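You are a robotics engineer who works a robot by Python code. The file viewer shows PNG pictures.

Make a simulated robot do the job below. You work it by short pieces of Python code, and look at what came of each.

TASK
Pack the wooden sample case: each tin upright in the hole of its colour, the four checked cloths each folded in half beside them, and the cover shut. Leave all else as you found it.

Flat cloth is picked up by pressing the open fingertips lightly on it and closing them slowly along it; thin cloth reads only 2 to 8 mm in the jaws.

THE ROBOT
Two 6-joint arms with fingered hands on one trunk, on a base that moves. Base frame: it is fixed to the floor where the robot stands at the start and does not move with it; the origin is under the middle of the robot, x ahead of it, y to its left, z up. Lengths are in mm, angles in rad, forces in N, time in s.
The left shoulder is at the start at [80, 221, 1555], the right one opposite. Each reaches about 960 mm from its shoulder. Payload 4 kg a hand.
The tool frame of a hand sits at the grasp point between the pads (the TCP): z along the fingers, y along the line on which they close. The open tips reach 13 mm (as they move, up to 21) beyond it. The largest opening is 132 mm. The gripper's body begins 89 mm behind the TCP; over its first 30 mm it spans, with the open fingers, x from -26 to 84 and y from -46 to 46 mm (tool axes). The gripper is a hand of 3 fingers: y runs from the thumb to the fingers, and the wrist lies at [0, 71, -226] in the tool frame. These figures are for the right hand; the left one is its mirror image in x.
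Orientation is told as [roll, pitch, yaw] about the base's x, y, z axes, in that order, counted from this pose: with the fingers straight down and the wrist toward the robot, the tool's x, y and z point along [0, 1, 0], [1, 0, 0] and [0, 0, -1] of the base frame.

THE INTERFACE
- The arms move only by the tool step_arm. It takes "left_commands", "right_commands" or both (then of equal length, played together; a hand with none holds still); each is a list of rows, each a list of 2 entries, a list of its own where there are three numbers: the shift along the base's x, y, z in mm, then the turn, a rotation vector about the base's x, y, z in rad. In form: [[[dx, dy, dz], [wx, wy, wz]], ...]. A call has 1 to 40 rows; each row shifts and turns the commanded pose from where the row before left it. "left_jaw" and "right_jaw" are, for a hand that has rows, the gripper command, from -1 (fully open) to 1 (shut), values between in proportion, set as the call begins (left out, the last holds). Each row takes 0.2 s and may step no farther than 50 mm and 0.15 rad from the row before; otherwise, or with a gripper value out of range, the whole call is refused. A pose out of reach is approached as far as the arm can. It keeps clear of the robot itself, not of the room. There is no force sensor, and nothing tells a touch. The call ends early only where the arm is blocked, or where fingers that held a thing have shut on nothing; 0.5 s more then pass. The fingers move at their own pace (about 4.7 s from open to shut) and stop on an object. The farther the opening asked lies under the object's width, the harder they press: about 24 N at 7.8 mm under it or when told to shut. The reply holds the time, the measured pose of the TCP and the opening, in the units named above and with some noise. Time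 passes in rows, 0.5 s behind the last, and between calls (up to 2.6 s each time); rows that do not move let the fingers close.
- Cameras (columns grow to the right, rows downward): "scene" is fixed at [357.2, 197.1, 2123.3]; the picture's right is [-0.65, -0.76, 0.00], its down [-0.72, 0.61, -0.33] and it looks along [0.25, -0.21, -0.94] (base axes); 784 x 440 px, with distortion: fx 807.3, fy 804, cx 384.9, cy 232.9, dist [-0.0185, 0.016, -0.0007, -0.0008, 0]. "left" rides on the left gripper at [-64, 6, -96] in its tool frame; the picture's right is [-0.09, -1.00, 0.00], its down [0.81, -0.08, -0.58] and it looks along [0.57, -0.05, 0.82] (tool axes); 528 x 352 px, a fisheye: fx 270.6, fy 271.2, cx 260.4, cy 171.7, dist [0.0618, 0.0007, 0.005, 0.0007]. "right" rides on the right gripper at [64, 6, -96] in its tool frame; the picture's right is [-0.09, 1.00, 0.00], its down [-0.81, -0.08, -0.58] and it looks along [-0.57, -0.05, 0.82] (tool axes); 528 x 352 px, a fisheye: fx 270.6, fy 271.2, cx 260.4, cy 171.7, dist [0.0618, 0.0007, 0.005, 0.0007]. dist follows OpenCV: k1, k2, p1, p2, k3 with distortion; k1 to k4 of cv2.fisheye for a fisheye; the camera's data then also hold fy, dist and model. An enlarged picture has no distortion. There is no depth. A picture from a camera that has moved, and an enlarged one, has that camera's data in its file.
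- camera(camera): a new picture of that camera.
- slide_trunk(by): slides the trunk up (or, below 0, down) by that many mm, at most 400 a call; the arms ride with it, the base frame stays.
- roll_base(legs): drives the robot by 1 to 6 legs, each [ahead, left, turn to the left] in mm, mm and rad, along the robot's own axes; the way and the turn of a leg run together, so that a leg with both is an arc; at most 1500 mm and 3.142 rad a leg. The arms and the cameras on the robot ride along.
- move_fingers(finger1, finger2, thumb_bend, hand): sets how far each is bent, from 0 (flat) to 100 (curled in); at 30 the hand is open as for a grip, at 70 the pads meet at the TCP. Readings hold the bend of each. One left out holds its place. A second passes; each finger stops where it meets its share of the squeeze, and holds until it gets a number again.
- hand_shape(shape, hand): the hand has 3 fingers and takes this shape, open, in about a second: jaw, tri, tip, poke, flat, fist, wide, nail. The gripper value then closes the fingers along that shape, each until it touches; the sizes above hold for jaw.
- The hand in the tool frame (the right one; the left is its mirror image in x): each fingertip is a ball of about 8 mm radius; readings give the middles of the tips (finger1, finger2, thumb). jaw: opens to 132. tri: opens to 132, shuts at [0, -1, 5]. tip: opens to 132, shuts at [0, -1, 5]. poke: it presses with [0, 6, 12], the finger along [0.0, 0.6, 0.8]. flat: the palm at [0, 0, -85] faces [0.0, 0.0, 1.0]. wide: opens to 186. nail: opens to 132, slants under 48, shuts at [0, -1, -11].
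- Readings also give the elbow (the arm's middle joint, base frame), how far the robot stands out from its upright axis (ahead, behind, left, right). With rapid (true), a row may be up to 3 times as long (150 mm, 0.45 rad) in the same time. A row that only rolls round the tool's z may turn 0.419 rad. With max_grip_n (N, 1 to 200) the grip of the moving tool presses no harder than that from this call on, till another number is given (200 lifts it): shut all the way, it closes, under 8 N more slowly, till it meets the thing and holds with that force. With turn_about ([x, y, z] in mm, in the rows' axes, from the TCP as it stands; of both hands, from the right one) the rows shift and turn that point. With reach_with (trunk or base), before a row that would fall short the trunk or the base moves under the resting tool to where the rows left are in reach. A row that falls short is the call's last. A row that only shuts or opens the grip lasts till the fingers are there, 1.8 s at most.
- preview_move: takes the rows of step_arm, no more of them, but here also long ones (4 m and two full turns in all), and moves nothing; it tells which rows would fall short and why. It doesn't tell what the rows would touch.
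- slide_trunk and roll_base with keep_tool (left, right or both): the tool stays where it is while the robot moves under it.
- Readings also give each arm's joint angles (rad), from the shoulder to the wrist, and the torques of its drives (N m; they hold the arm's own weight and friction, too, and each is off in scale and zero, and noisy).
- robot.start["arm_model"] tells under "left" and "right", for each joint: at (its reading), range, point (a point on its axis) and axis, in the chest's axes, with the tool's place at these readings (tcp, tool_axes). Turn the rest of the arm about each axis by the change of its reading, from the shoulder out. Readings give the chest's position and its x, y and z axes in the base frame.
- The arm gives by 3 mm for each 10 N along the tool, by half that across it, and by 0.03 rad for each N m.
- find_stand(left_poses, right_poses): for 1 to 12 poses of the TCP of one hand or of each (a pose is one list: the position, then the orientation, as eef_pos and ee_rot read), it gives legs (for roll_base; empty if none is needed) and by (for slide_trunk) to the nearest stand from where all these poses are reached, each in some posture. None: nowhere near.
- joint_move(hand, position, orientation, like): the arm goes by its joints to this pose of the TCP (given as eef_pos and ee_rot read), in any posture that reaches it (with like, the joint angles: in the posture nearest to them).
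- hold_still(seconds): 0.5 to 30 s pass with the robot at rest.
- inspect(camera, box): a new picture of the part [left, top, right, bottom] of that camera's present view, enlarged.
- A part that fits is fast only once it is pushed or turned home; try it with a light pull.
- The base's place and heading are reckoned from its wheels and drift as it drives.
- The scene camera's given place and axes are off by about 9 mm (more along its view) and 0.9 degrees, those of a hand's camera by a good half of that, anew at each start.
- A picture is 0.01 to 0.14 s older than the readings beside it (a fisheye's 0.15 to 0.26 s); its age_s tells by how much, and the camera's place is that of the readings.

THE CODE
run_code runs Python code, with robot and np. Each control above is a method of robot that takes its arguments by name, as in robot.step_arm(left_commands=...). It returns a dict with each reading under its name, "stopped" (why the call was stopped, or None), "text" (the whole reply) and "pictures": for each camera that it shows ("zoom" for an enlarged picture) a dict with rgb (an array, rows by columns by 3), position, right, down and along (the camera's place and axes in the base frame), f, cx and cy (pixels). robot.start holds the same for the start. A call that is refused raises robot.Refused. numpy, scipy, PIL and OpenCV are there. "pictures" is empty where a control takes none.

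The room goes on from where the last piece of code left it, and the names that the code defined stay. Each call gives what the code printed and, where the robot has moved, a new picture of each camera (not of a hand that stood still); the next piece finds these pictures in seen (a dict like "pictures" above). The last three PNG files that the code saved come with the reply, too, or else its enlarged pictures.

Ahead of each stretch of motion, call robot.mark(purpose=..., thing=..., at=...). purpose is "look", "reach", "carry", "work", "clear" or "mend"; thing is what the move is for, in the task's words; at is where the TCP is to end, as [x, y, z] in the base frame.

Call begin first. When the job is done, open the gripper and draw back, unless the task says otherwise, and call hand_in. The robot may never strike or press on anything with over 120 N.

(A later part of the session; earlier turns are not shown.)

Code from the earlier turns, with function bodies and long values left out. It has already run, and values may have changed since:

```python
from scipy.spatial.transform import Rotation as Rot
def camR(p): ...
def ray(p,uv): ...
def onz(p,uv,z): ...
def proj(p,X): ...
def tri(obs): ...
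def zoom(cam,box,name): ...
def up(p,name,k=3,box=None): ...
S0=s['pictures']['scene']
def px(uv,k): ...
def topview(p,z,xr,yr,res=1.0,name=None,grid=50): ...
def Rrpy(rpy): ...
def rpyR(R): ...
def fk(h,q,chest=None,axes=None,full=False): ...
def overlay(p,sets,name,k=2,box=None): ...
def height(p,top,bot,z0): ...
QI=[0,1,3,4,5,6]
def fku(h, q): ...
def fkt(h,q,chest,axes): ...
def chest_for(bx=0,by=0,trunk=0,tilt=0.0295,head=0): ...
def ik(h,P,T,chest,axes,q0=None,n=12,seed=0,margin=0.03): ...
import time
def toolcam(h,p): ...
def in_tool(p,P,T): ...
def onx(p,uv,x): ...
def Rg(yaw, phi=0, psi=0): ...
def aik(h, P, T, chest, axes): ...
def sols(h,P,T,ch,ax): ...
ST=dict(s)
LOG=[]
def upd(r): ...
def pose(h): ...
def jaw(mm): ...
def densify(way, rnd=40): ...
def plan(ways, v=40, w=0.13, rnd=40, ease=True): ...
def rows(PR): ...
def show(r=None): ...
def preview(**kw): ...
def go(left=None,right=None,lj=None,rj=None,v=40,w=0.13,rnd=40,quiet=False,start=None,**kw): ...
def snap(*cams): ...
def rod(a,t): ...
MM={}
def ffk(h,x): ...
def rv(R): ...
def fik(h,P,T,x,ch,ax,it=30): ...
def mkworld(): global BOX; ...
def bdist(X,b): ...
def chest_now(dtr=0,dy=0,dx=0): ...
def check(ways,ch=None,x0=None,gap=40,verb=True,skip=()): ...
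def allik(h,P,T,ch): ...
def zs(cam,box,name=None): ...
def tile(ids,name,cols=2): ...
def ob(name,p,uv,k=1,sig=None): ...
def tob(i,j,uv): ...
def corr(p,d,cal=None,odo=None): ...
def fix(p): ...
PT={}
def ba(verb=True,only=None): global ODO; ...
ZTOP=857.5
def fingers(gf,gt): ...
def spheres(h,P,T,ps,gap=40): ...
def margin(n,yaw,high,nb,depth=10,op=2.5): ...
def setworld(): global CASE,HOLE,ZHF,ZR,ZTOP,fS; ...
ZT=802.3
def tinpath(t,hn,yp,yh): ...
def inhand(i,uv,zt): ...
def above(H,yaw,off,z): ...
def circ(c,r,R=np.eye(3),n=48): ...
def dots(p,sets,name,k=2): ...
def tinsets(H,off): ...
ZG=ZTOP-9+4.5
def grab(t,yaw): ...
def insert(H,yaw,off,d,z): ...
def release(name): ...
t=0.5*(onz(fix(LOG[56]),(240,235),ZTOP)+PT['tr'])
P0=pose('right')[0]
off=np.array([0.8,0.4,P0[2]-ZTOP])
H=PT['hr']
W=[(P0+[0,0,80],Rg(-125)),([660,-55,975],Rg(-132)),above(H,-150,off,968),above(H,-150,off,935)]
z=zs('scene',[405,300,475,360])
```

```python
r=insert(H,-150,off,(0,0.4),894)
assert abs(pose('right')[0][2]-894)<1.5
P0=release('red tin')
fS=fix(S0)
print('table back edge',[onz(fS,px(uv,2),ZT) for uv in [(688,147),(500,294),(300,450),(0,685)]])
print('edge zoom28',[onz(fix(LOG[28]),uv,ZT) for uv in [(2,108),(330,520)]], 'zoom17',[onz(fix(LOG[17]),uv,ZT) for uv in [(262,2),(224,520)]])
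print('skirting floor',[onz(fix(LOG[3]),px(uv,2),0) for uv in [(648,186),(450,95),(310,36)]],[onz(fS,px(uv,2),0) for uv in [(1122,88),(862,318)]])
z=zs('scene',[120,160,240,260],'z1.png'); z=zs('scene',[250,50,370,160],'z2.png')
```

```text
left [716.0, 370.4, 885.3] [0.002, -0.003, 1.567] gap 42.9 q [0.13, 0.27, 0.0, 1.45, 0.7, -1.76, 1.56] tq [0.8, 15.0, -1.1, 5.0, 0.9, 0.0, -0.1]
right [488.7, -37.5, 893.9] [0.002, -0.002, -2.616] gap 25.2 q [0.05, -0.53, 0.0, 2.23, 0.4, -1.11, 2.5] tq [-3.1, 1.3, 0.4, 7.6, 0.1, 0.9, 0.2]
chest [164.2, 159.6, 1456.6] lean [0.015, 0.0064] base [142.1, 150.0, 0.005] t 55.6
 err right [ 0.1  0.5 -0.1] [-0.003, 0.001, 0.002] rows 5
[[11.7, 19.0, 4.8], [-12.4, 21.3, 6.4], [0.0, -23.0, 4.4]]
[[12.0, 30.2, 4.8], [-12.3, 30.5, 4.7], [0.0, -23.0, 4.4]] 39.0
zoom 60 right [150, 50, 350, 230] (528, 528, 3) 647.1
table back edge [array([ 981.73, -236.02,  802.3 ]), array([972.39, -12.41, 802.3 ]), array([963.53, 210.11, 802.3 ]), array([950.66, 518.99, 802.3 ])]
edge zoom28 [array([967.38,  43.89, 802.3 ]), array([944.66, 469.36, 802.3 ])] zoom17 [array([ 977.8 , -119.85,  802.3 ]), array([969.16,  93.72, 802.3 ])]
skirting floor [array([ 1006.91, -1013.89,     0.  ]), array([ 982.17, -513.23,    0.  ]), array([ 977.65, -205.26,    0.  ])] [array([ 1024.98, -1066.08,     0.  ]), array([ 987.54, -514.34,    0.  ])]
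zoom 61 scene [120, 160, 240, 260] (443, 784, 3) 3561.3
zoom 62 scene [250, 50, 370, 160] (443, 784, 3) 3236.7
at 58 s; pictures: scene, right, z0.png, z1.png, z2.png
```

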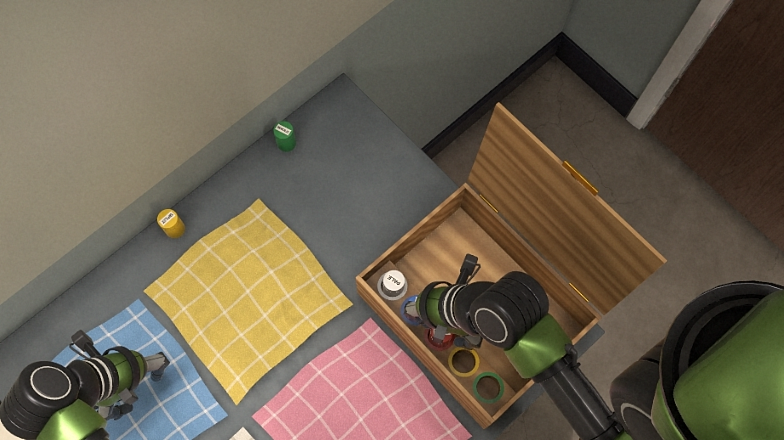

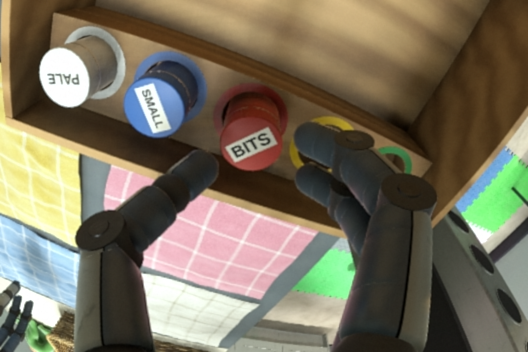

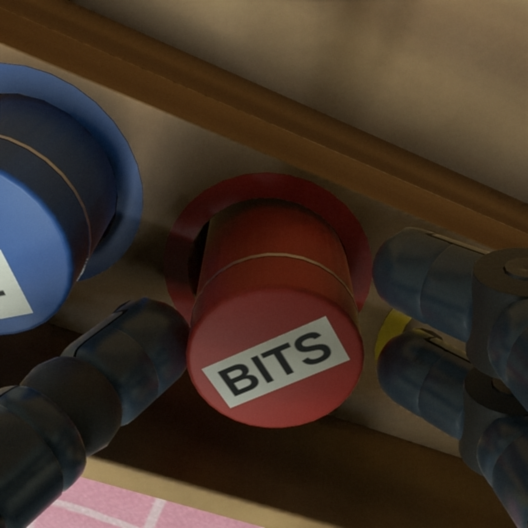

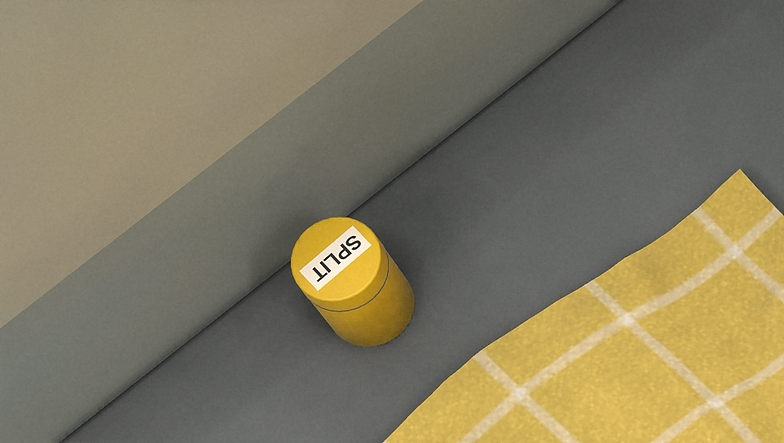

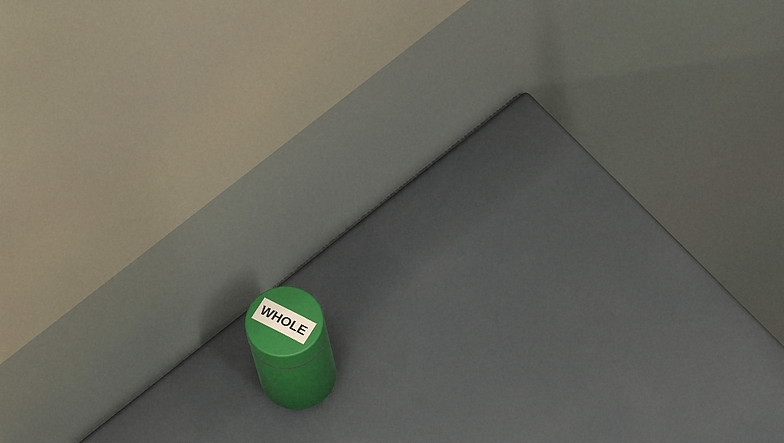

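```python
ZSEAT=897.; ZHF=ZSEAT-54.5
_mk=mkworld
def mkworld():
    _mk(); Rw=Rot.from_euler('z',0.041).as_matrix(); BOX['room']=(np.array([972,0,1200.])+Rw@[50,0,0],np.array([50,1500,1200.]),Rw)
mkworld()
def handsph(h,gf,gt):
    sg=1 if h=='right' else -1
    return np.vstack([[(0,71,-226,55),(0,45,-190,42),(0,20,-160,42),(0,15,-120,34),(0,-15,-120,34),(sg*72,10,-108,22),(sg*40,6,-120,14),(-sg*45,0,-130,14)],fingers(gf,gt)])
def tinpose(c,ztop,yaw,phi,depth=8.5):
    T=Rg(yaw,phi); d=depth+12*abs(np.sin(np.radians(phi)))
    return np.array([c[0],c[1],ztop-d])-T@[0,0.5,4.5],T
def pmargin(h,P,T,nb):
    L=handsph(h,23,23); X=P+L[:,:3]@T.T
    w=min((bdist(X,BOX[k])-L[:,3]).min() for k in('wallN','wallF','wallL','lid')); t=99
    for m in nb:
        dr=np.linalg.norm(X[:,:2]-PT['h'+m][:2],axis=1)-17; dz=X[:,2]-ZSEAT
        t=min(t,(np.hypot(np.maximum(dr,0),np.maximum(dz,0))-L[:,3]).min())
    return min(w,t)
def feas(h,P,T,trs,mg=.08):
    ok=[]
    for tr in trs:
        ch=chest_now(tr+100); D,az=aik(h,P,T,*ch)
        if D>712: continue
        for q7 in (0,2,-2):
            x,e,ps=fik(h,P,T,[0,.3,1.3,0,-1.2,q7],*ch,it=25); x[3:]=(x[3:]+np.pi)%(2*np.pi)-np.pi; m=MM[h]
            if e<1:
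                if x[4]<0 and np.all(x>m['lo']+mg) and np.all(x<m['hi']-mg): ok.append(tr)
                break
    return ok
t0=time.time()
for tn,hn,nb in (('ty','hy','r'),('tg','hg','y')):
  for h in ('right','left'):
    for phi in (-40,-30,-20,-12,0,12,20,30,40):
        pk=[]
        for yaw in range(-180,180,10):
            P,T=tinpose(PT[tn],ZTOP,yaw,phi); L=handsph(h,31,31); m=(bdist(P+L[:,:3]@T.T,BOX['room'])-L[:,3]).min()
            if m>6:
                ok=feas(h,P,T,(-100,-150,-200,-250,-300))
                if ok: pk.append((yaw,int(m),ok[0]))
        if not pk: continue
        pl=[]
        for yaw in range(-180,180,10):
            P,T=tinpose(PT[hn],ZSEAT+5,yaw,phi); m=pmargin(h,P,T,nb)
            if m>0.5:
                ok=feas(h,P,T,(25,-50,-100,-150,-200))
                if ok: pl.append((yaw,round(float(m),1),ok[-1]))
        print(tn,h,phi,'pick',pk,'\n      place',pl)
print(time.time()-t0)
```

```text
ty right -40 pick [(80, 12, -250), (90, 17, -200), (100, 22, -200), (110, 18, -150), (120, 13, -150), (130, 8, -150)] 
      place [(-130, 1.0, -100), (140, 2.1, -100), (150, 6.1, -200), (160, 7.2, -200), (170, 1.3, -200)]
ty right -30 pick [(80, 11, -300), (90, 16, -250), (100, 21, -200), (110, 18, -200), (120, 13, -150), (130, 6, -150)] 
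      place [(-130, 2.3, -150), (150, 4.1, 25), (160, 5.8, -150)]
ty right -20 pick [(90, 15, -300), (100, 20, -250), (110, 18, -250), (120, 11, -200)] 
      place [(-140, 4.5, -200), (-130, 1.9, -200), (150, 2.1, -150)]
ty right -12 pick [(110, 6, -300), (120, 6, -250)] 
      place [(-150, 3.0, -150), (-140, 6.0, -150), (-130, 1.5, -200), (150, 0.7, -150), (160, 4.2, -150)]
ty right 30 pick [(-120, 10, -150), (-110, 11, -150), (-100, 9, -150), (-90, 8, -150), (-80, 6, -150)] 
      place [(-160, 2.3, -150)]
ty right 40 pick [(-120, 10, -150), (-110, 15, -150), (-100, 21, -150), (-90, 19, -150), (-80, 14, -150), (-70, 9, -150)] 
      place [(-50, 0.6, 25)]
ty left -40 pick [(70, 7, -150), (80, 12, -100), (90, 17, -100), (100, 22, -100), (110, 18, -100), (120, 13, -150), (130, 8, -150)] 
      place [(140, 2.1, -200), (150, 6.1, -200), (160, 7.2, -200), (170, 1.3, -200)]
ty left -30 pick [(90, 7, -150), (100, 8, -100), (110, 10, -100), (120, 12, -150), (130, 6, -150)] 
      place [(150, 4.1, -200), (160, 5.8, -200)]
ty left 12 pick [(-110, 6, -250)] 
      place [(-160, 2.4, -200), (-150, 5.4, -150), (-140, 1.3, -100), (0, 1.4, 25)]
ty left 20 pick [(-120, 7, -150), (-110, 15, -200), (-100, 21, -200), (-90, 17, -250), (-80, 12, -300)] 
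      place [(-160, 2.6, -200), (-150, 2.1, -200)]
ty left 30 pick [(-120, 10, -150), (-110, 15, -150), (-100, 21, -150), (-90, 18, -200), (-80, 13, -250), (-70, 8, -300)] 
      place [(-160, 2.3, -200)]
ty left 40 pick [(-120, 10, -100), (-110, 15, -150), (-100, 21, -150), (-90, 19, -200), (-80, 14, -200), (-70, 9, -300)] 
      place []
tg right -40 pick [(60, 7, -200), (70, 11, -150), (80, 15, -150), (90, 20, -100), (100, 26, -100), (110, 21, -100), (120, 16, -100), (130, 11, -100)] 
      place [(-130, 1.7, -50)]
tg right -30 pick [(70, 9, -200), (80, 14, -150), (90, 19, -150), (100, 24, -100), (110, 21, -100), (120, 16, -100), (130, 9, -100)] 
      place [(-130, 1.7, -100)]
tg right -20 pick [(70, 8, -250), (80, 13, -200), (90, 18, -150), (100, 24, -150), (110, 21, -150), (120, 14, -100)] 
      place []
tg right -12 pick [(80, 9, -250), (90, 9, -200), (100, 9, -200), (110, 9, -150), (120, 9, -150)] 
      place []
tg right 30 pick [(-130, 6, -100), (-120, 13, -100), (-110, 15, -100), (-100, 13, -100), (-90, 11, -150), (-80, 9, -150), (-70, 8, -200), (-60, 7, -250)] 
      place []
tg right 40 pick [(-130, 8, -100), (-120, 14, -100), (-110, 19, -100), (-100, 24, -100), (-90, 23, -100), (-80, 17, -150), (-70, 13, -150), (-60, 8, -200)] 
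      place []
tg left -40 pick [(70, 11, -300), (80, 15, -300), (90, 20, -300), (100, 26, -300)] 
      place []
1.3851311206817627
at 58 s; pictures: none, as the robot has not moved
```

```python
def q_at(h,P,T,tr):
    ch=chest_now(tr+100)
    for q7 in (0,2,-2):
        x,e,ps=fik(h,P,T,[0,.3,1.3,0,-1.2,q7],*ch,it=30); x[3:]=(x[3:]+np.pi)%(2*np.pi)-np.pi
        if e<1 and x[4]<0: return x
    return None
def jm(h,x): return -9 if x is None else float(np.minimum(x-MM[h]['lo'],MM[h]['hi']-x).min())
for tn,hn,nb in (('ty','hy','r'),('tg','hg','y')):
  for h,phis in (('right',(-30,-20,-12,28,33)),('left',(-33,-28,15,22))):
    if tn=='tg' and h=='left': continue
    for phi in phis:
        o=[]
        for yaw in range(-180,180,10):
            ms=[pmargin(h,*tinpose(PT[hn],ZSEAT+hi,yaw,phi),nb) for hi in (5,11)]
            if ms[1]<1: continue
            P,T=tinpose(PT[hn],ZSEAT+8,yaw,phi)
            c=[(jm(h,q_at(h,P,T,tr)),tr) for tr in (25,-50,-100,-150)]; c=[a for a in c if a[0]>.08]
            if c: o.append(f"{yaw}: m{ms[0]:.0f}/{ms[1]:.0f} tr{[a[1] for a in c]} q7 {q_at(h,P,T,c[0][1])[5]:.1f}")
        print(tn,h,phi); [print('     ',a) for a in o]
for h,tn,yaw,phi in (('right','ty',-105,33),('right','ty',110,-25),('left','ty',100,-33),('right','tg',-105,30),('right','tg',110,-20)):
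    print(h,tn,yaw,phi,[(tr,q_at(h,*tinpose(PT[tn],ZTOP,yaw,phi),tr)) for tr in (-100,-160,-220)])
```

```text
ty right -30
      -150: m-3/1 tr[25, -50, -100, -150] q7 2.1
      -140: m0/4 tr[25, -50, -100, -150] q7 2.0
      -130: m2/5 tr[25, -50, -100, -150] q7 1.9
      140: m0/2 tr[25, -50, -100, -150] q7 -2.9
      150: m4/5 tr[25] q7 2.7
      160: m6/7 tr[25, -50, -100, -150] q7 2.5
      170: m0/3 tr[25, -50, -100, -150] q7 2.4
ty right -20
      -180: m-3/1 tr[25, -50, -100, -150] q7 2.4
      -170: m-3/1 tr[25, -50, -100, -150] q7 2.3
      -160: m-2/2 tr[25, -50, -100, -150] q7 2.2
      -150: m0/4 tr[25, -50, -100, -150] q7 2.1
      -140: m4/8 tr[25, -50, -100, -150] q7 2.0
      -130: m2/4 tr[25, -50, -100, -150] q7 1.9
      140: m-1/1 tr[25, -50, -100, -150] q7 -1.8
      150: m2/4 tr[25, -50, -100, -150] q7 -2.6
      170: m0/3 tr[25, -50, -100] q7 2.7
ty right -12
      -180: m-2/2 tr[25, -50, -100] q7 2.7
      -170: m-2/2 tr[25, -50, -100, -150] q7 2.4
      -160: m-0/4 tr[25, -50, -100, -150] q7 2.2
      -150: m3/7 tr[25, -50, -100, -150] q7 2.1
      -140: m6/8 tr[25, -50, -100, -150] q7 2.0
      -130: m1/4 tr[25, -50, -100, -150] q7 1.8
      -120: m-2/2 tr[25, -50, -100, -150] q7 1.7
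      150: m1/3 tr[25, -50, -100, -150] q7 -2.1
      160: m4/6 tr[25, -50, -100, -150] q7 -2.6
ty right 28
      -170: m-2/2 tr[25, -50, -100, -150] q7 -2.3
      -160: m3/5 tr[25, -50, -100, -150] q7 -2.4
      -150: m-1/3 tr[25, -50, -100, -150] q7 -2.5
      -50: m-1/2 tr[25] q7 0.1
ty right 33
      -170: m-2/1 tr[25, -50, -100, -150] q7 -2.2
      -160: m1/5 tr[25, -50, -100, -150] q7 -2.3
      -50: m-0/2 tr[25] q7 -0.0
ty left -33
      140: m1/3 tr[25, -50, -100, -150] q7 -2.2
      150: m5/5 tr[25, -50, -100, -150] q7 -2.1
      160: m6/7 tr[25, -50, -100, -150] q7 -1.8
      170: m1/3 tr[-50, -100, -150] q7 -2.1
ty left -28
      -150: m-3/2 tr[-50] q7 -1.5
      -140: m1/5 tr[-50] q7 -1.4
      -130: m2/5 tr[-50] q7 -1.2
      140: m-0/2 tr[25, -50, -100, -150] q7 -2.3
      150: m4/5 tr[25, -50, -100, -150] q7 -2.1
      160: m6/7 tr[25, -50, -100, -150] q7 -2.0
      170: m0/3 tr[25, -50, -100, -150] q7 -1.8
ty left 15
      -180: m-2/2 tr[25, -50, -100, -150] q7 -1.6
      -170: m-1/3 tr[25, -50, -100, -150] q7 -1.4
      -160: m2/5 tr[25, -50, -100, -150] q7 -1.2
      -150: m4/8 tr[25, -50, -100, -150] q7 -1.1
      -140: m0/4 tr[25, -50, -100, -150] q7 -0.9
      -130: m-3/1 tr[25, -50] q7 -0.8
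      -50: m-0/3 tr[25] q7 0.4
      -40: m4/6 tr[25] q7 0.6
      -30: m1/4 tr[25] q7 0.7
      -20: m-0/3 tr[25] q7 0.8
      -10: m0/4 tr[25] q7 0.9
      0: m1/4 tr[25] q7 1.1
      170: m-2/2 tr[25, -50, -100, -150] q7 -1.8
ty left 22
      -170: m-1/2 tr[25, -50, -100, -150] q7 -1.3
      -160: m3/5 tr[25, -50, -100, -150] q7 -1.1
      -150: m1/5 tr[25, -50, -100, -150] q7 -1.0
      -140: m-2/2 tr[25, -50, -100, -150] q7 -0.8
tg right -30
      -140: m-1/1 tr[25, -50, -100, -150] q7 1.9
      -130: m2/4 tr[25, -50, -100] q7 1.8
tg right -20
      -130: m0/3 tr[25, -50, -100, -150] q7 1.8
tg right -12
      -130: m-1/2 tr[25, -50, -100, -150] q7 1.7
      -120: m-2/1 tr[25, -50, -100, -150] q7 1.6
tg right 28
tg right 33
right ty -105 33 [(-100, array([-0.36,  0.79,  0.36,  0.79, -0.4 ,  1.36])), (-160, array([-0.36,  0.63,  0.83,  0.47, -0.67,  1.73])), (-220, array([-0.36,  0.61,  1.06,  0.38, -0.85,  1.85]))]
right ty 110 -25 [(-100, None), (-160, array([-0.45,  0.94,  0.31, -0.87, -1.08, -0.94])), (-220, array([-0.45,  0.8 ,  0.76, -0.77, -1.29, -1.18]))]
left ty 100 -33 [(-100, array([-0.27,  0.66,  0.6 ,  0.77, -0.61,  1.29])), (-160, array([-0.27,  0.58,  0.94,  0.59, -0.8 ,  1.53])), (-220, array([-0.27,  0.56,  1.14,  0.51, -0.96,  1.66]))]
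right tg -105 30 [(-100, array([ 0.08,  0.62,  0.7 ,  0.84, -0.86,  1.14])), (-160, array([ 0.08,  0.55,  0.99,  0.72, -1.02,  1.34])), (-220, array([ 0.08,  0.54,  1.19,  0.66, -1.16,  1.47]))]
right tg 110 -20 [(-100, array([-0.06,  0.76,  0.5 , -0.78, -0.87, -1.33])), (-160, array([-0.06,  0.66,  0.86, -0.66, -1.07, -1.54])), (-220, array([-0.06,  0.65,  1.06, -0.61, -1.22, -1.66]))]
at 58 s; pictures: none, as the robot has not moved
```

```python
for tn,hn,nb in (('ty','hy','r'),('tg','hg','y')):
    for phi in (27,30):
        print(tn,phi,'wall',[(yaw,int((lambda P,T,L:(bdist(P+L[:,:3]@T.T,BOX['room'])-L[:,3]).min())(*tinpose(PT[tn],ZTOP,yaw,phi,7),handsph('right',31,31)))) for yaw in (-130,-125,-120,-115,-110,-100)])
        for yaw in list(range(-160,-20,10)):
            ms=[pmargin('right',*tinpose(PT[hn],ZSEAT+hi,yaw,phi,7),nb) for hi in (5,10,15)]
            P,T=tinpose(PT[hn],ZSEAT+10,yaw,phi,7)
            c=[(tr,round(jm('right',x),2),round(float(x[5]),1)) for tr in (25,-60,-140) for x in [q_at('right',P,T,tr)] if x is not None]
            if ms[2]>-2: print('   ',yaw,np.round(ms,1),c)
```

```text
ty 27 wall [(-130, 2), (-125, 6), (-120, 7), (-115, 6), (-110, 5), (-100, 3)]
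    -160 [3.5 5.2 7.4] [(25, 0.56, -2.4), (-60, 0.41, -2.6), (-140, 0.2, -2.8)]
    -150 [0.1 3.7 7.2] [(25, 0.45, -2.6), (-60, 0.24, -2.8), (-140, 0.08, -2.9)]
    -140 [-3.2  0.3  4.1] [(25, 0.18, -2.8), (-60, -0.04, -3.0), (-140, -0.1, 3.1)]
    -130 [-5.9 -1.8  1.8] [(25, 0.24, 2.8), (-60, 0.33, 2.7), (-140, 0.15, 2.6)]
    -120 [-7.  -3.9  0.2] [(25, 0.42, 1.6), (-60, 0.32, 1.8), (-140, 0.14, 2.0)]
    -110 [-7.6 -4.8 -1.2] [(25, 0.42, 1.1), (-60, 0.32, 1.3), (-140, 0.14, 1.4)]
    -100 [-8.5 -5.  -1.8] [(25, 0.45, 0.8), (-60, 0.35, 1.0), (-140, 0.15, 1.1)]
    -90 [-8.3 -5.  -1.9] [(25, 0.49, 0.6), (-60, 0.4, 0.8), (-140, 0.17, 0.9)]
    -80 [-7.1 -4.6 -1.3] [(25, 0.52, 0.5), (-60, 0.37, 0.6), (-140, 0.19, 0.8)]
    -70 [-6.5 -3.3 -0.1] [(25, 0.36, 0.4), (-60, 0.2, 0.5), (-140, 0.05, 0.7)]
    -60 [-3.7 -0.9  2. ] [(25, 0.24, 0.3), (-60, 0.07, 0.4), (-140, -0.1, 0.6)]
    -50 [0.3 2.7 4.9] [(25, 0.14, 0.2), (-60, -0.05, 0.3), (-140, -0.22, 0.5)]
    -40 [5.3 7.  8.6] [(25, 0.05, 0.0), (-60, -0.15, 0.2), (-140, -0.33, 0.4)]
    -30 [3.5 5.3 7.4] [(25, -0.02, -0.1), (-60, -0.23, 0.1), (-140, -0.43, 0.2)]
ty 30 wall [(-130, 3), (-125, 6), (-120, 10), (-115, 12), (-110, 11), (-100, 9)]
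    -160 [3.5 5.2 7.2] [(25, 0.58, -2.4), (-60, 0.45, -2.5), (-140, 0.22, -2.7)]
    -150 [-1.2  2.4  6. ] [(25, 0.53, -2.5), (-60, 0.33, -2.7), (-140, 0.16, -2.8)]
    -140 [-4.4 -0.7  3.3] [(25, 0.36, -2.6), (-60, 0.12, -2.9), (-140, -0.04, -3.0)]
    -130 [-6.9 -2.6  0.9] [(25, -0.09, -3.1), (-60, 0.04, 3.0), (-140, 0.16, 2.8)]
    -120 [-8.  -4.7 -0.4] [(25, 0.41, 1.8), (-60, 0.3, 2.0), (-140, 0.16, 2.1)]
    -110 [-8.  -5.7 -1.8] [(25, 0.41, 1.0), (-60, 0.3, 1.2), (-140, 0.16, 1.4)]
    -80 [-8.  -5.3 -1.8] [(25, 0.51, 0.4), (-60, 0.37, 0.5), (-140, 0.2, 0.7)]
    -70 [-7.  -3.7 -0.5] [(25, 0.36, 0.3), (-60, 0.2, 0.4), (-140, 0.05, 0.6)]
    -60 [-3.7 -1.   1.8] [(25, 0.23, 0.2), (-60, 0.06, 0.3), (-140, -0.1, 0.5)]
    -50 [0.2 2.5 4.8] [(25, 0.13, 0.1), (-60, -0.06, 0.2), (-140, -0.23, 0.4)]
    -40 [5.6 7.2 8.6] [(25, 0.04, -0.0), (-60, -0.15, 0.1), (-140, -0.34, 0.3)]
    -30 [3.9 5.5 7.6] [(25, -0.03, -0.1), (-60, -0.24, -0.0), (-140, -0.43, 0.2)]
tg 27 wall [(-130, 5), (-125, 9), (-120, 11), (-115, 9), (-110, 8), (-100, 6)]
    -110 [-8.1 -5.  -1.5] [(25, 0.3, 0.7), (-60, 0.18, 0.8), (-140, 0.09, 1.0)]
    -80 [-7.6 -4.8 -1.6] [(25, 0.32, 0.2), (-60, 0.16, 0.3), (-140, 0.01, 0.4)]
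    -70 [-6.7 -3.6 -0.4] [(25, 0.23, 0.1), (-60, 0.05, 0.2), (-140, -0.11, 0.4)]
    -60 [-4.1 -1.2  1.6] [(25, 0.15, 0.0), (-60, -0.04, 0.1), (-140, -0.21, 0.3)]
    -50 [-2.4  1.3  4.5] [(25, 0.08, -0.1), (-60, -0.12, 0.1), (-140, -0.31, 0.2)]
    -40 [-4.8 -1.   2.6] [(25, 0.02, -0.2), (-60, -0.19, -0.0), (-140, -0.39, 0.1)]
    -30 [-6.8 -2.9  1.1] [(25, -0.04, -0.2), (-60, -0.25, -0.1), (-140, -0.46, -0.0)]
tg 30 wall [(-130, 6), (-125, 10), (-120, 13), (-115, 16), (-110, 15), (-100, 13)]
    -70 [-7.4 -4.1 -0.8] [(25, 0.19, -0.0), (-60, 0.02, 0.1), (-140, -0.14, 0.2)]
    -60 [-4.2 -1.4  1.4] [(25, 0.12, -0.1), (-60, -0.06, 0.0), (-140, -0.24, 0.2)]
    -50 [-3.7  0.3  4.1] [(25, 0.06, -0.2), (-60, -0.14, -0.0), (-140, -0.32, 0.1)]
    -40 [-5.7 -2.1  1.7] [(25, -0.0, -0.2), (-60, -0.21, -0.1), (-140, -0.4, 0.0)]
    -30 [-7.8 -3.6  0.2] [(25, -0.05, -0.3), (-60, -0.26, -0.2), (-140, -0.47, -0.1)]
at 58 s; pictures: none, as the robot has not moved
```

```python
PHI=31
Pg,Tg=tinpose(PT['ty'],ZTOP,-114,PHI,7.5)
P0=pose('right')[0]
W=[(P0+[20,0,35],Rg(-146,3)),([700,60,960],Rg(-128,18)),(Pg-Tg[:,2]*55,Tg)]
for d in (0,-30): check({'right':[pose('right')]+W+[(Pg,Tg)],'left':[pose('left')]*5},gap=50,ch=chest_now(d))
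print(preview(right=W+[(Pg,Tg)])[:300])
```

```text
right n 15 ikerr 3.1 margin(j,row) (0.11, 3, 15) step 0.45 end [-0.39, 0.9, 0.14, 0.69, -0.24, 1.58] {'wallL': (16, 48, 0), 'table': (27, 19, 15), 'room': (13, 48, 15)}
left n 15 ikerr 0.0 margin(j,row) (0.24, 5, 1) step 0.00 end [0.13, 0.27, 1.45, 0.7, -1.76, 1.56] {}
arm-arm 109 at row 13
right n 15 ikerr 0.0 margin(j,row) (0.14, 3, 1) step 0.27 end [-0.39, 0.72, 0.61, 0.34, -0.49, 1.95] {'wallL': (16, 48, 0), 'table': (27, 19, 15), 'room': (13, 48, 15)}
left n 15 ikerr 0.0 margin(j,row) (0.18, 5, 15) step 0.00 end [0.13, 0.28, 1.53, 0.71, -1.83, 1.62] {}
arm-arm 109 at row 13
right hand would fall short: row 14, 15 (row 14: the arm is stretched; short by 5.0 mm and 0.0 rad; the last pose is in reach with the trunk moved by -150.0 mm; with reach_with the robot looks for a place from which the rows are in reach)
right fingertips at the last pose, as now bent (base frame):
at 58 s; pictures: scene
```

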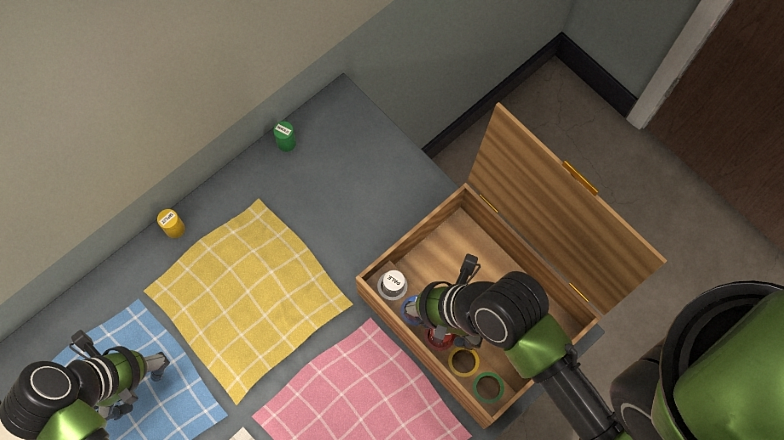

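```python
W=[(P0+[20,0,35],Rg(-146,3)),([700,60,965],Rg(-128,18)),(Pg-Tg[:,2]*55+[0,0,40],Tg)]
robot.mark(purpose='reach',thing='yellow tin',at=[float(v) for v in Pg])
go(right=W,rj=50,quiet=True)
r=upd(robot.slide_trunk(by=-40)); show(r)
z=zs('right',[170,60,350,240]); dots(z,[(circ(PT['ty'],16.9),(255,0,255))],'o.png',2)
z=zs('scene',[110,150,260,280],'z1.png')
```

```text
left [714.6, 370.3, 845.7] [0.002, -0.003, 1.567] gap 42.9 q [0.13, 0.27, 0.0, 1.46, 0.7, -1.77, 1.56] tq [1.4, 15.2, -1.3, 5.2, 0.8, 0.0, -0.1]
right [898.8, 192.2, 894.2] [0.532, -0.002, -1.995] gap 49.7 q [-0.42, 0.56, 0.0, 1.05, 0.19, -0.77, 2.14] tq [-1.6, 22.4, -0.0, 7.9, -0.2, 1.1, 0.1]
chest [165.4, 160.2, 1416.4] lean [0.0169, 0.0069] base [141.0, 150.3, 0.004] t 62.3
zoom 63 right [170, 60, 350, 240] (528, 528, 3) 732.7
zoom 64 scene [110, 150, 260, 280] (443, 784, 3) 2739.6
at 62 s; pictures: scene, right, left, o.png, z1.png
```

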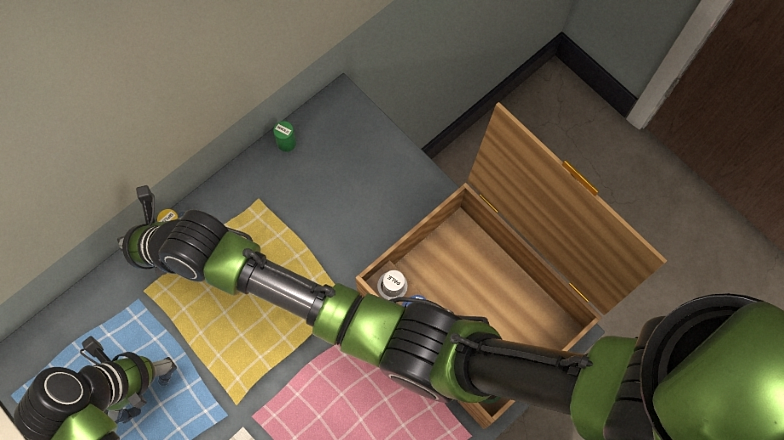

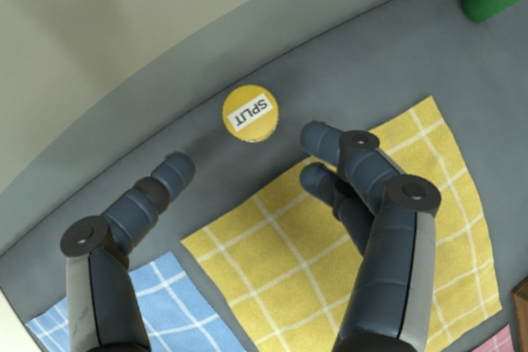

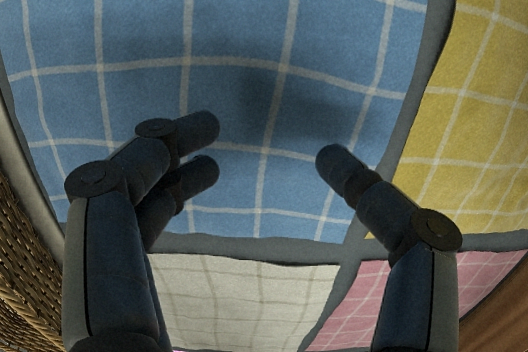

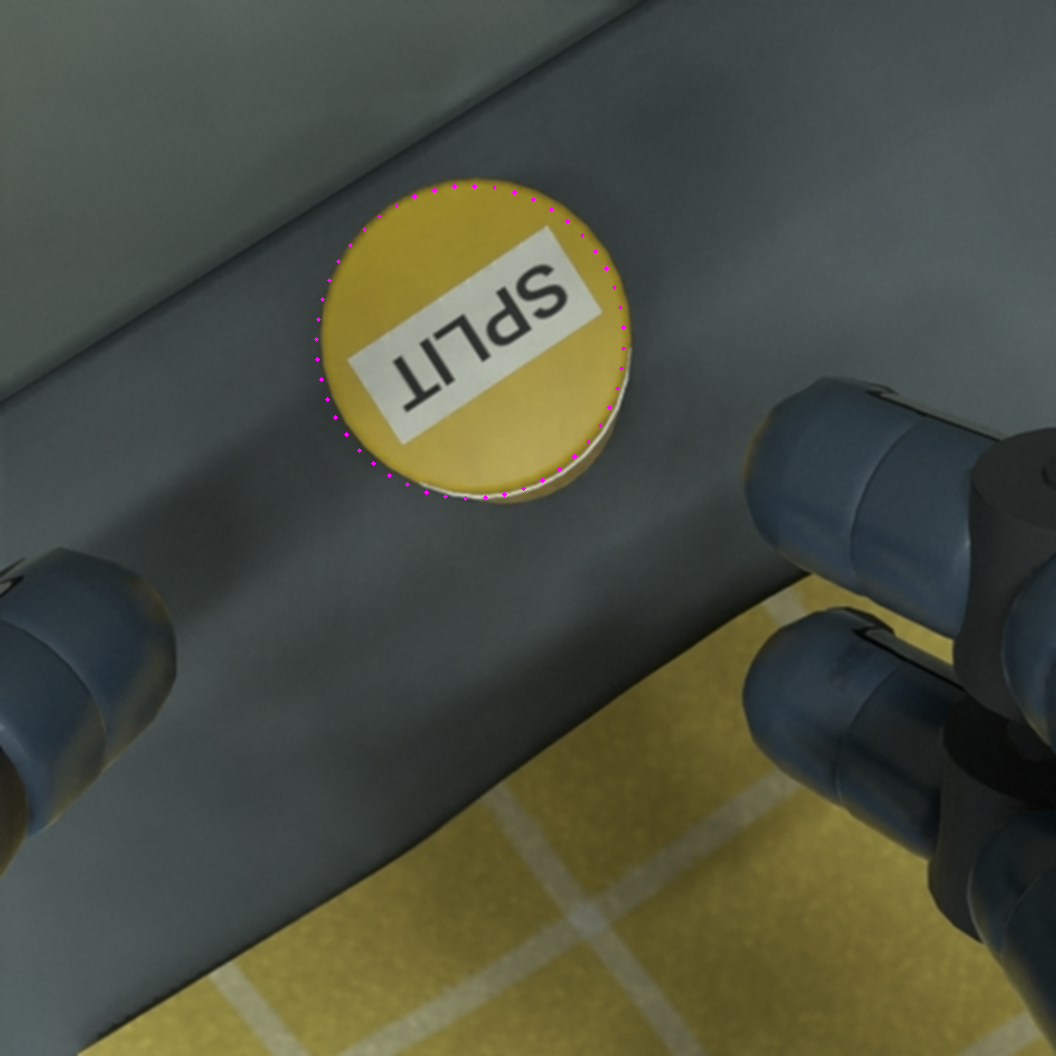

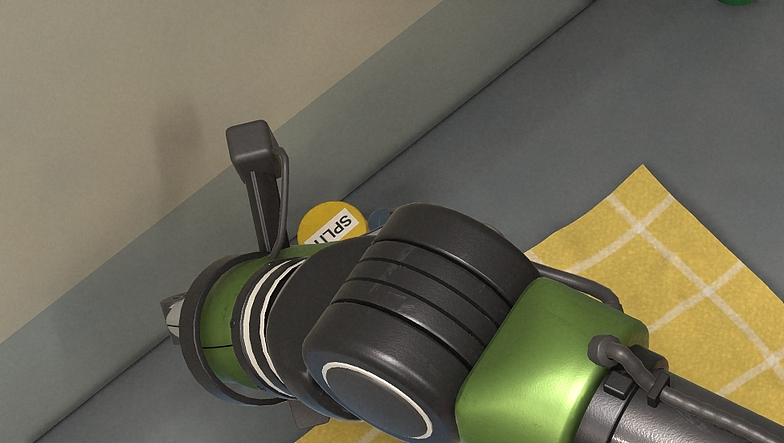

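```python
t=onz(fix(LOG[63]),px((475,335),2),ZTOP); print(t)
t=0.7*t+0.3*PT['ty']; Pg,Tg=tinpose(t,ZTOP,-114,PHI,7.5)
go(right=[(Pg,Tg)],v=20); z0=zs('right',[190,100,320,230]); dots(z0,[(circ(t,16.9),(255,0,255))],'o.png',1)
r=upd(robot.step_arm(right_commands=[[[0,0,0],[0,0,0]]],right_jaw=1,max_grip_n=10)); show(r); print(ST['right_fingertips'])
z=zs('right',[190,100,320,230]); dots(z,[(circ(t,16.9),(255,0,255))],'o2.png',1)
```

```text
[929.3  179.42 857.39]
left [714.6, 370.3, 845.6] [0.002, -0.003, 1.567] gap 42.9 q [0.13, 0.27, 0.0, 1.47, 0.7, -1.77, 1.56] tq [0.7, 15.0, -1.6, 5.8, 0.8, -0.0, -0.2]
right [925.7, 179.5, 840.9] [0.531, -0.003, -1.983] gap 49.7 q [-0.38, 0.7, 0.0, 0.67, 0.34, -0.54, 1.96] tq [-1.4, 23.4, 0.5, 6.9, -0.2, 1.2, 0.1]
chest [166.0, 159.8, 1416.5] lean [0.0175, 0.0068] base [140.8, 150.1, 0.004] t 63.7
 err right [-1.5 -1.6 -6.7] [0.001, 0.01, 0.007] rows 4
zoom 65 right [190, 100, 320, 230] (528, 528, 3) 1060.3
left [714.9, 370.4, 845.4] [0.002, -0.003, 1.567] gap 42.9 q [0.13, 0.27, 0.0, 1.46, 0.7, -1.77, 1.56] tq [0.8, 14.3, -1.3, 5.7, 0.8, 0.0, -0.1]
right [929.4, 182.3, 848.3] [0.538, 0.0, -1.984] gap 27.9 q [-0.39, 0.7, 0.0, 0.68, 0.32, -0.55, 1.97] tq [-2.9, 23.0, -0.0, 9.2, -0.3, 1.1, 0.0]
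chest [166.1, 160.0, 1416.4] lean [0.0175, 0.007] base [140.9, 150.2, 0.004] t 66.3
[[12.4, 21.3, 4.5], [-13.1, 22.4, 4.9], [0.4, -21.8, 3.3]]
zoom 66 right [190, 100, 320, 230] (528, 528, 3) 1060.3
at 66 s; pictures: scene, right, o.png, o2.png
```

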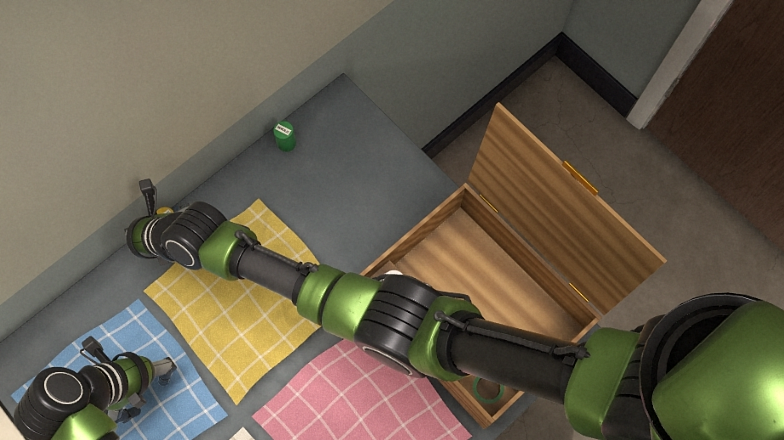

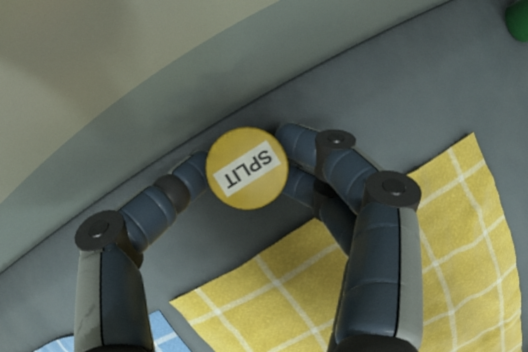

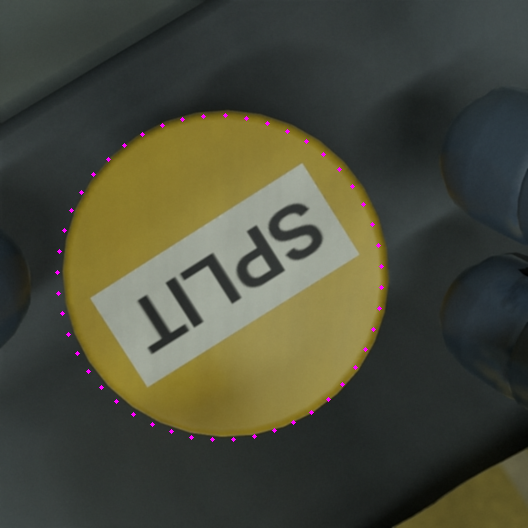

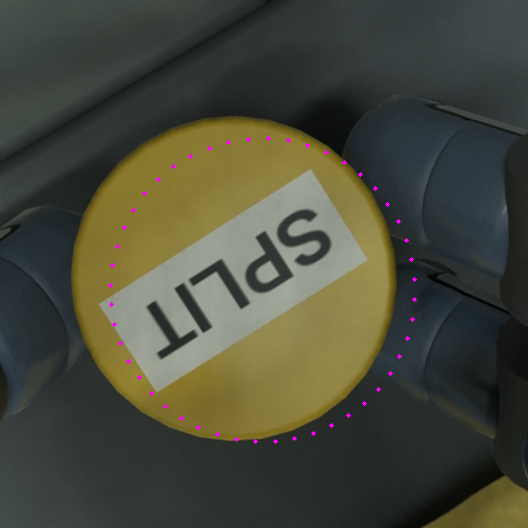

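```python
p=LOG[65]; top0=onz(fix(p),(225,275),ZTOP); dist=np.linalg.norm(top0-fix(p)['position']); AXt=p['T'].T@np.array([0,0,-1.])
p=LOG[66]; f=fix(p); top=f['position']+ray(f,(234,280))*dist; off=p['T'].T@(top-p['P']); print(off,AXt.round(3))
def seat(H,yaw,high,off,AX,d=(0,0)):
    T=Rg(yaw,PHI); a=T@AX; c=np.cross(a,[0,0,-1.]); T=Rot.from_rotvec(c).as_matrix()@T
    return np.array([H[0]+d[0],H[1]+d[1],ZSEAT+high])-T@off,T
for yaw in (-55,-50,-45,-42,-38):
    print(yaw,[round(float(pmargin('right',*seat(PT['hy'],yaw,hi,off,AXt),'r')),1) for hi in (2,6,10,14)],[round(float(pmargin('right',*seat(PT['hy'],yaw,hi,off,AXt),'')),1) for hi in (2,6,10,14)],[round(jm('right',q_at('right',*seat(PT['hy'],yaw,hi,off,AXt),30)),2) for hi in (6,40,70)])
```

```text
[ 10.81   0.25 -12.71] [-0.51 -0.    0.86]
-55 [-4.3, -3.2, -2.7, -0.6] [-4.3, -3.2, -2.7, -0.6] [0.12, 0.05, -0.01]
-50 [-1.3, -0.5, -0.1, 1.5] [-1.3, -0.5, -0.1, 1.5] [0.07, -0.0, -0.07]
-45 [2.0, 2.4, 2.7, 4.0] [2.0, 2.4, 2.7, 4.0] [0.03, -0.05, -0.12]
-42 [4.0, 4.2, 4.4, 5.6] [4.0, 4.2, 4.4, 5.6] [0.0, -0.08, -0.15]
-38 [6.5, 6.5, 6.5, 6.8] [6.7, 6.7, 6.9, 7.9] [-0.03, -0.11, -0.18]
at 66 s; pictures: none, as the robot has not moved
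```

```python
P0,T0=pose('right'); H=PT['hy']
W=[(P0+[-20,0,18],T0),([720,70,868],Rg(-100,PHI))]
check({'right':[pose('right')]+W},gap=28)
robot.mark(purpose='carry',thing='yellow tin',at=[float(v) for v in seat(H,-46,6,off,AXt)[0]])
go(right=W,quiet=True)
r=upd(robot.slide_trunk(by=168)); show(r); print(ST['trunk travel left (down, up)'])
W=[(np.array([520,-20,990]),Rg(-75,PHI)),seat(H,-58,70,off,AXt),seat(H,-47,32,off,AXt)]
check({'right':[pose('right')]+W+[seat(H,-46,5,off,AXt)]},gap=28)
print(preview(right=W+[seat(H,-46,5,off,AXt)])[:400])
```

```text
right n 8 ikerr 0.1 margin(j,row) (0.75, 3, 8) step 0.25 end [-0.23, -0.05, 1.81, 0.52, -1.05, 1.68] {'wallF': (29, 41, 8), 'wallL': (29, 41, 8), 'table': (28, 19, 0), 'room': (13, 16, 0)}
left [715.0, 370.4, 1012.2] [0.002, -0.003, 1.567] gap 42.9 q [0.13, 0.26, 0.0, 1.46, 0.7, -1.76, 1.56] tq [0.8, 15.6, -1.2, 5.7, 0.8, -0.2, -0.1]
right [719.3, 70.1, 1035.5] [0.544, 0.004, -1.747] gap 27.9 q [-0.23, -0.06, 0.0, 1.82, 0.53, -1.04, 1.68] tq [-2.9, 9.9, -0.2, 9.0, 0.1, 1.0, -0.0]
chest [167.3, 160.4, 1584.7] lean [0.0163, 0.0064] base [141.1, 150.2, 0.004] t 71.9
[-836.0, 4.0]
right n 12 ikerr 0.1 margin(j,row) (0.08, 5, 10) step 0.20 end [0.6, -0.42, 1.67, 0.58, -1.88, -0.01] {'wallN': (32, 58, 12), 'wallL': (2, 54, 12), 'lid': (37, 11, 12)}
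right hand would fall short: row 7, 8, 9, 10 (row 7: the arm would meet the robot's body; short by 6.0 mm and 0.017 rad; another posture of the arm reaches the last pose; with reach_with the robot looks for a place from which the rows are in reach)
right fingertips at the last pose, as now bent (base frame): [[456.0, -49.0, 888.0], [442.0, -64.0, 876.0], [418.0, -26.0, 883.0]]
at 72 s; pictures: scene, right, left
```

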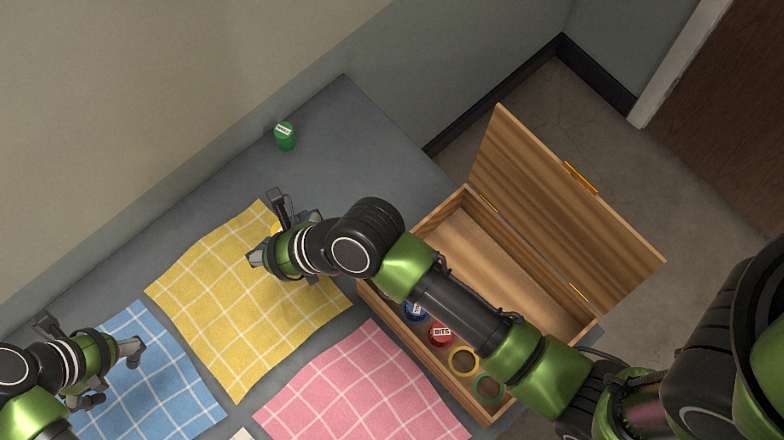

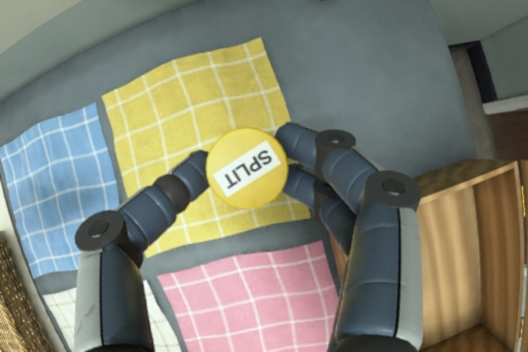

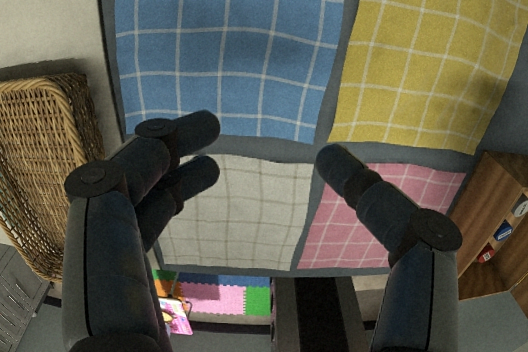

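```python
def pv(**kw):
    t=preview(**kw); return ' | '.join(l[:170] for l in t.split('\n') if 'fingertips' not in l)
for y1,y2,y3 in ((-75,-60,-47),(-90,-75,-52),(-80,-70,-55)):
    W=[(np.array([520,10,975]),Rg(y1-10,PHI)),seat(H,y1,66,off,AXt),seat(H,y2,40,off,AXt),seat(H,y3,24,off,AXt),seat(H,-46,5,off,AXt)]
    print(y1,y2,y3,pv(right=W)); check({'right':[pose('right')]+W},gap=28)
G=PT['hg']
for yaw in (-60,-50,-45):
    W=[(np.array([520,10,975]),Rg(-90,PHI)),seat(G,-80,66,off,AXt),seat(G,-70,40,off,AXt),seat(G,yaw-5,24,off,AXt),seat(G,yaw,14,off,AXt)]
    print('green',yaw,pv(right=W)); check({'right':[pose('right')]+W},gap=28)
```

```text
-75 -60 -47 right hand would fall short: row 8, 9, 10, 11, 12, 13 (row 8: the arm would meet the robot's body; short by 15.0 mm and 0.017 rad; another posture of the arm reaches the 
right n 14 ikerr 0.1 margin(j,row) (0.09, 5, 13) step 0.24 end [0.6, -0.42, 1.67, 0.58, -1.88, -0.01] {'wallN': (32, 58, 14), 'wallL': (2, 54, 14), 'lid': (37, 11, 14)}
-90 -75 -52 right hand would fall short: row 8, 9, 10, 11, 12, 13, 14, 15 (row 8: the arm would meet the robot's body; short by 6.0 mm and 0.017 rad; another posture of the arm reach
right n 15 ikerr 0.0 margin(j,row) (0.13, 5, 15) step 0.30 end [0.6, -0.42, 1.67, 0.58, -1.88, -0.01] {'wallN': (32, 58, 15), 'wallL': (2, 54, 15), 'lid': (37, 11, 15)}
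-80 -70 -55 right hand would fall short: row 8, 9, 10, 11, 12, 13, 14 (row 8: the arm would meet the robot's body; short by 17.0 mm and 0.035 rad; another posture of the arm reaches 
right n 14 ikerr 0.0 margin(j,row) (0.13, 5, 14) step 0.26 end [0.6, -0.42, 1.67, 0.58, -1.88, -0.01] {'wallN': (32, 58, 14), 'wallL': (1, 53, 13), 'lid': (37, 11, 14)}
green -60 right hand would fall short: row 8, 9, 10, 11, 12, 13 (row 8: the arm would meet the robot's body; short by 14.0 mm and 0.017 rad; the last pose is in reach with the trun
right n 13 ikerr 0.1 margin(j,row) (0.13, 5, 13) step 0.39 end [0.94, -0.6, 1.78, 0.51, -1.88, -0.12] {'wallN': (1, 53, 13), 'wallL': (-3, 52, 13)}
green -50 right hand would fall short: row 9, 10, 11, 12, 13, 14, 15 (row 9: the arm would meet the robot's body; short by 37.0 mm and 0.035 rad; the last pose is in reach with the
right n 15 ikerr 0.1 margin(j,row) (0.07, 5, 15) step 0.39 end [0.86, -0.55, 1.76, 0.45, -1.94, -0.19] {'wallN': (-2, 53, 15), 'wallL': (2, 53, 15)}
green -45 right hand would fall short: row 8, 9, 10, 11, 12, 13, 14, 15 (row 8: the arm would meet the robot's body; short by 15.0 mm and 0.017 rad; the last pose is in reach with 
right n 15 ikerr 0.0 margin(j,row) (0.04, 5, 15) step 0.38 end [0.82, -0.53, 1.75, 0.42, -1.97, -0.22] {'wallN': (-3, 52, 15), 'wallL': (4, 53, 15), 'lid': (38, 11, 15)}
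at 72 s; pictures: scene
```

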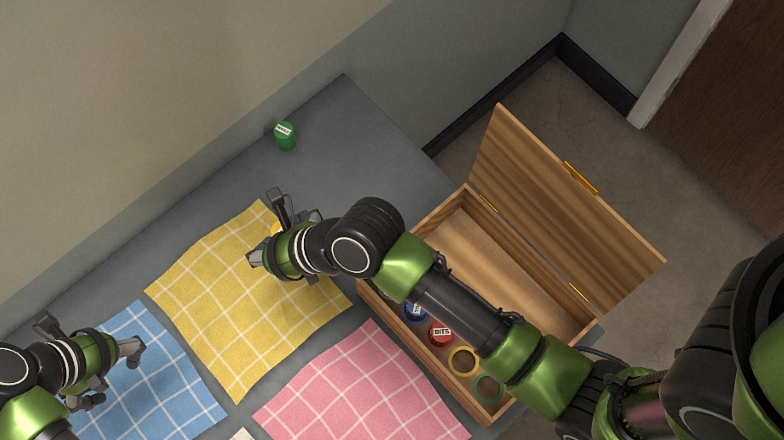

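```python
def pose_of(h,x,ch=None):
    ch=ch or chest_now(); p,t,ps,_=ffk(h,np.array(x,float)); C=np.array(ch[1]).T; return C@p+ch[0],C@t,ps
x0=np.array(ST['right_joint angles'])[QI]
def selfok(x):
    xs=[x0+(np.array(x)-x0)*k for k in np.linspace(0,1,9)[1:]]
    W=[pose('right')]+[pose_of('right',a)[:2] for a in xs]
    R=rows((np.array([w[0] for w in W]),Rot.from_matrix([w[1] for w in W])))
    t=robot.preview_move(right_commands=R)['text']; return 'every row' in t,t
for q1 in (-0.3,0,0.2,0.35,0.5,0.65,0.8,1.0):
    lo,hi=-1.1,0.0
    for _ in range(5):
        m=(lo+hi)/2; ok,t=selfok([q1,m,1.3-m*1.1,0.5,-1.4,0.5])
        if ok: hi=m
        else: lo=m; tt=t
    print(q1,round(hi,2),pose_of('right',[q1,hi,1.3,0,-1,0])[2][2].round(0),tt[tt.find('(row'):][:60])
```

```text
Traceback (most recent call last):
  File "code52", line 16, in <module>
    print(q1,round(hi,2),pose_of('right',[q1,hi,1.3,0,-1,0])[2][2].round(0),tt[tt.find('(row'):][:60])
                                                                            ^^
NameError: name 'tt' is not defined
at 72 s; pictures: scene
```

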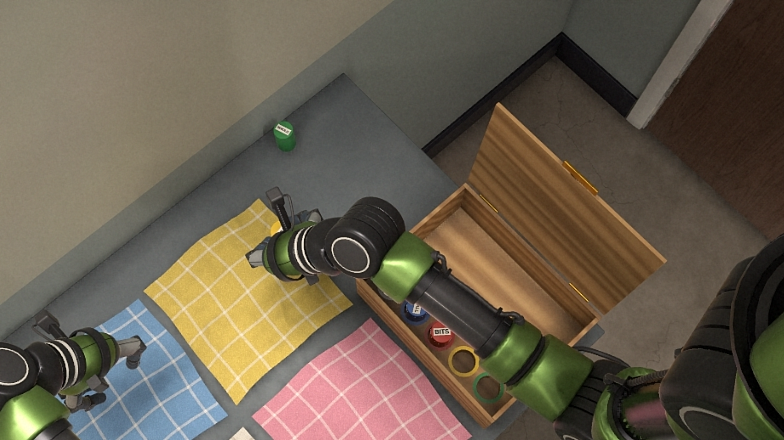

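```python
for q1 in (0,0.2,0.35,0.5,0.65,0.8,1.0):
    lo,hi=-1.1,0.0; tt=''
    for _ in range(6):
        m=(lo+hi)/2; ok,t=selfok([q1,m,1.3-m*1.0,0.5,-1.4,0.5])
        if ok: hi=m
        else: lo=m; tt=t
    print(q1,round(hi,2),pose_of('right',[q1,hi,1.3,0,-1,0])[2][2].round(0),tt[tt.find('(row'):][:60])
```

```text
0 -1.08 [-233. -221. -209.] 
0.2 -0.96 [-200. -164. -245.] (row 8: the arm would meet the robot's body; short by 3.0 mm
0.35 -0.48 [ -51. -173. -350.] (row 8: the arm would meet the robot's body; short by 7.0 mm
0.5 -0.45 [ -32. -160. -354.] (row 8: the arm would meet the robot's body; short by 17.0 m
0.65 -0.45 [ -22. -144. -354.] (row 8: the arm would meet the robot's body; short by 10.0 m
0.8 -0.45 [  -9. -129. -354.] (row 8: the arm would meet the robot's body; short by 13.0 m
1.0 -0.45 [  11. -113. -354.] (row 8: the arm would meet the robot's body; short by 27.0 m
at 72 s; pictures: scene
```

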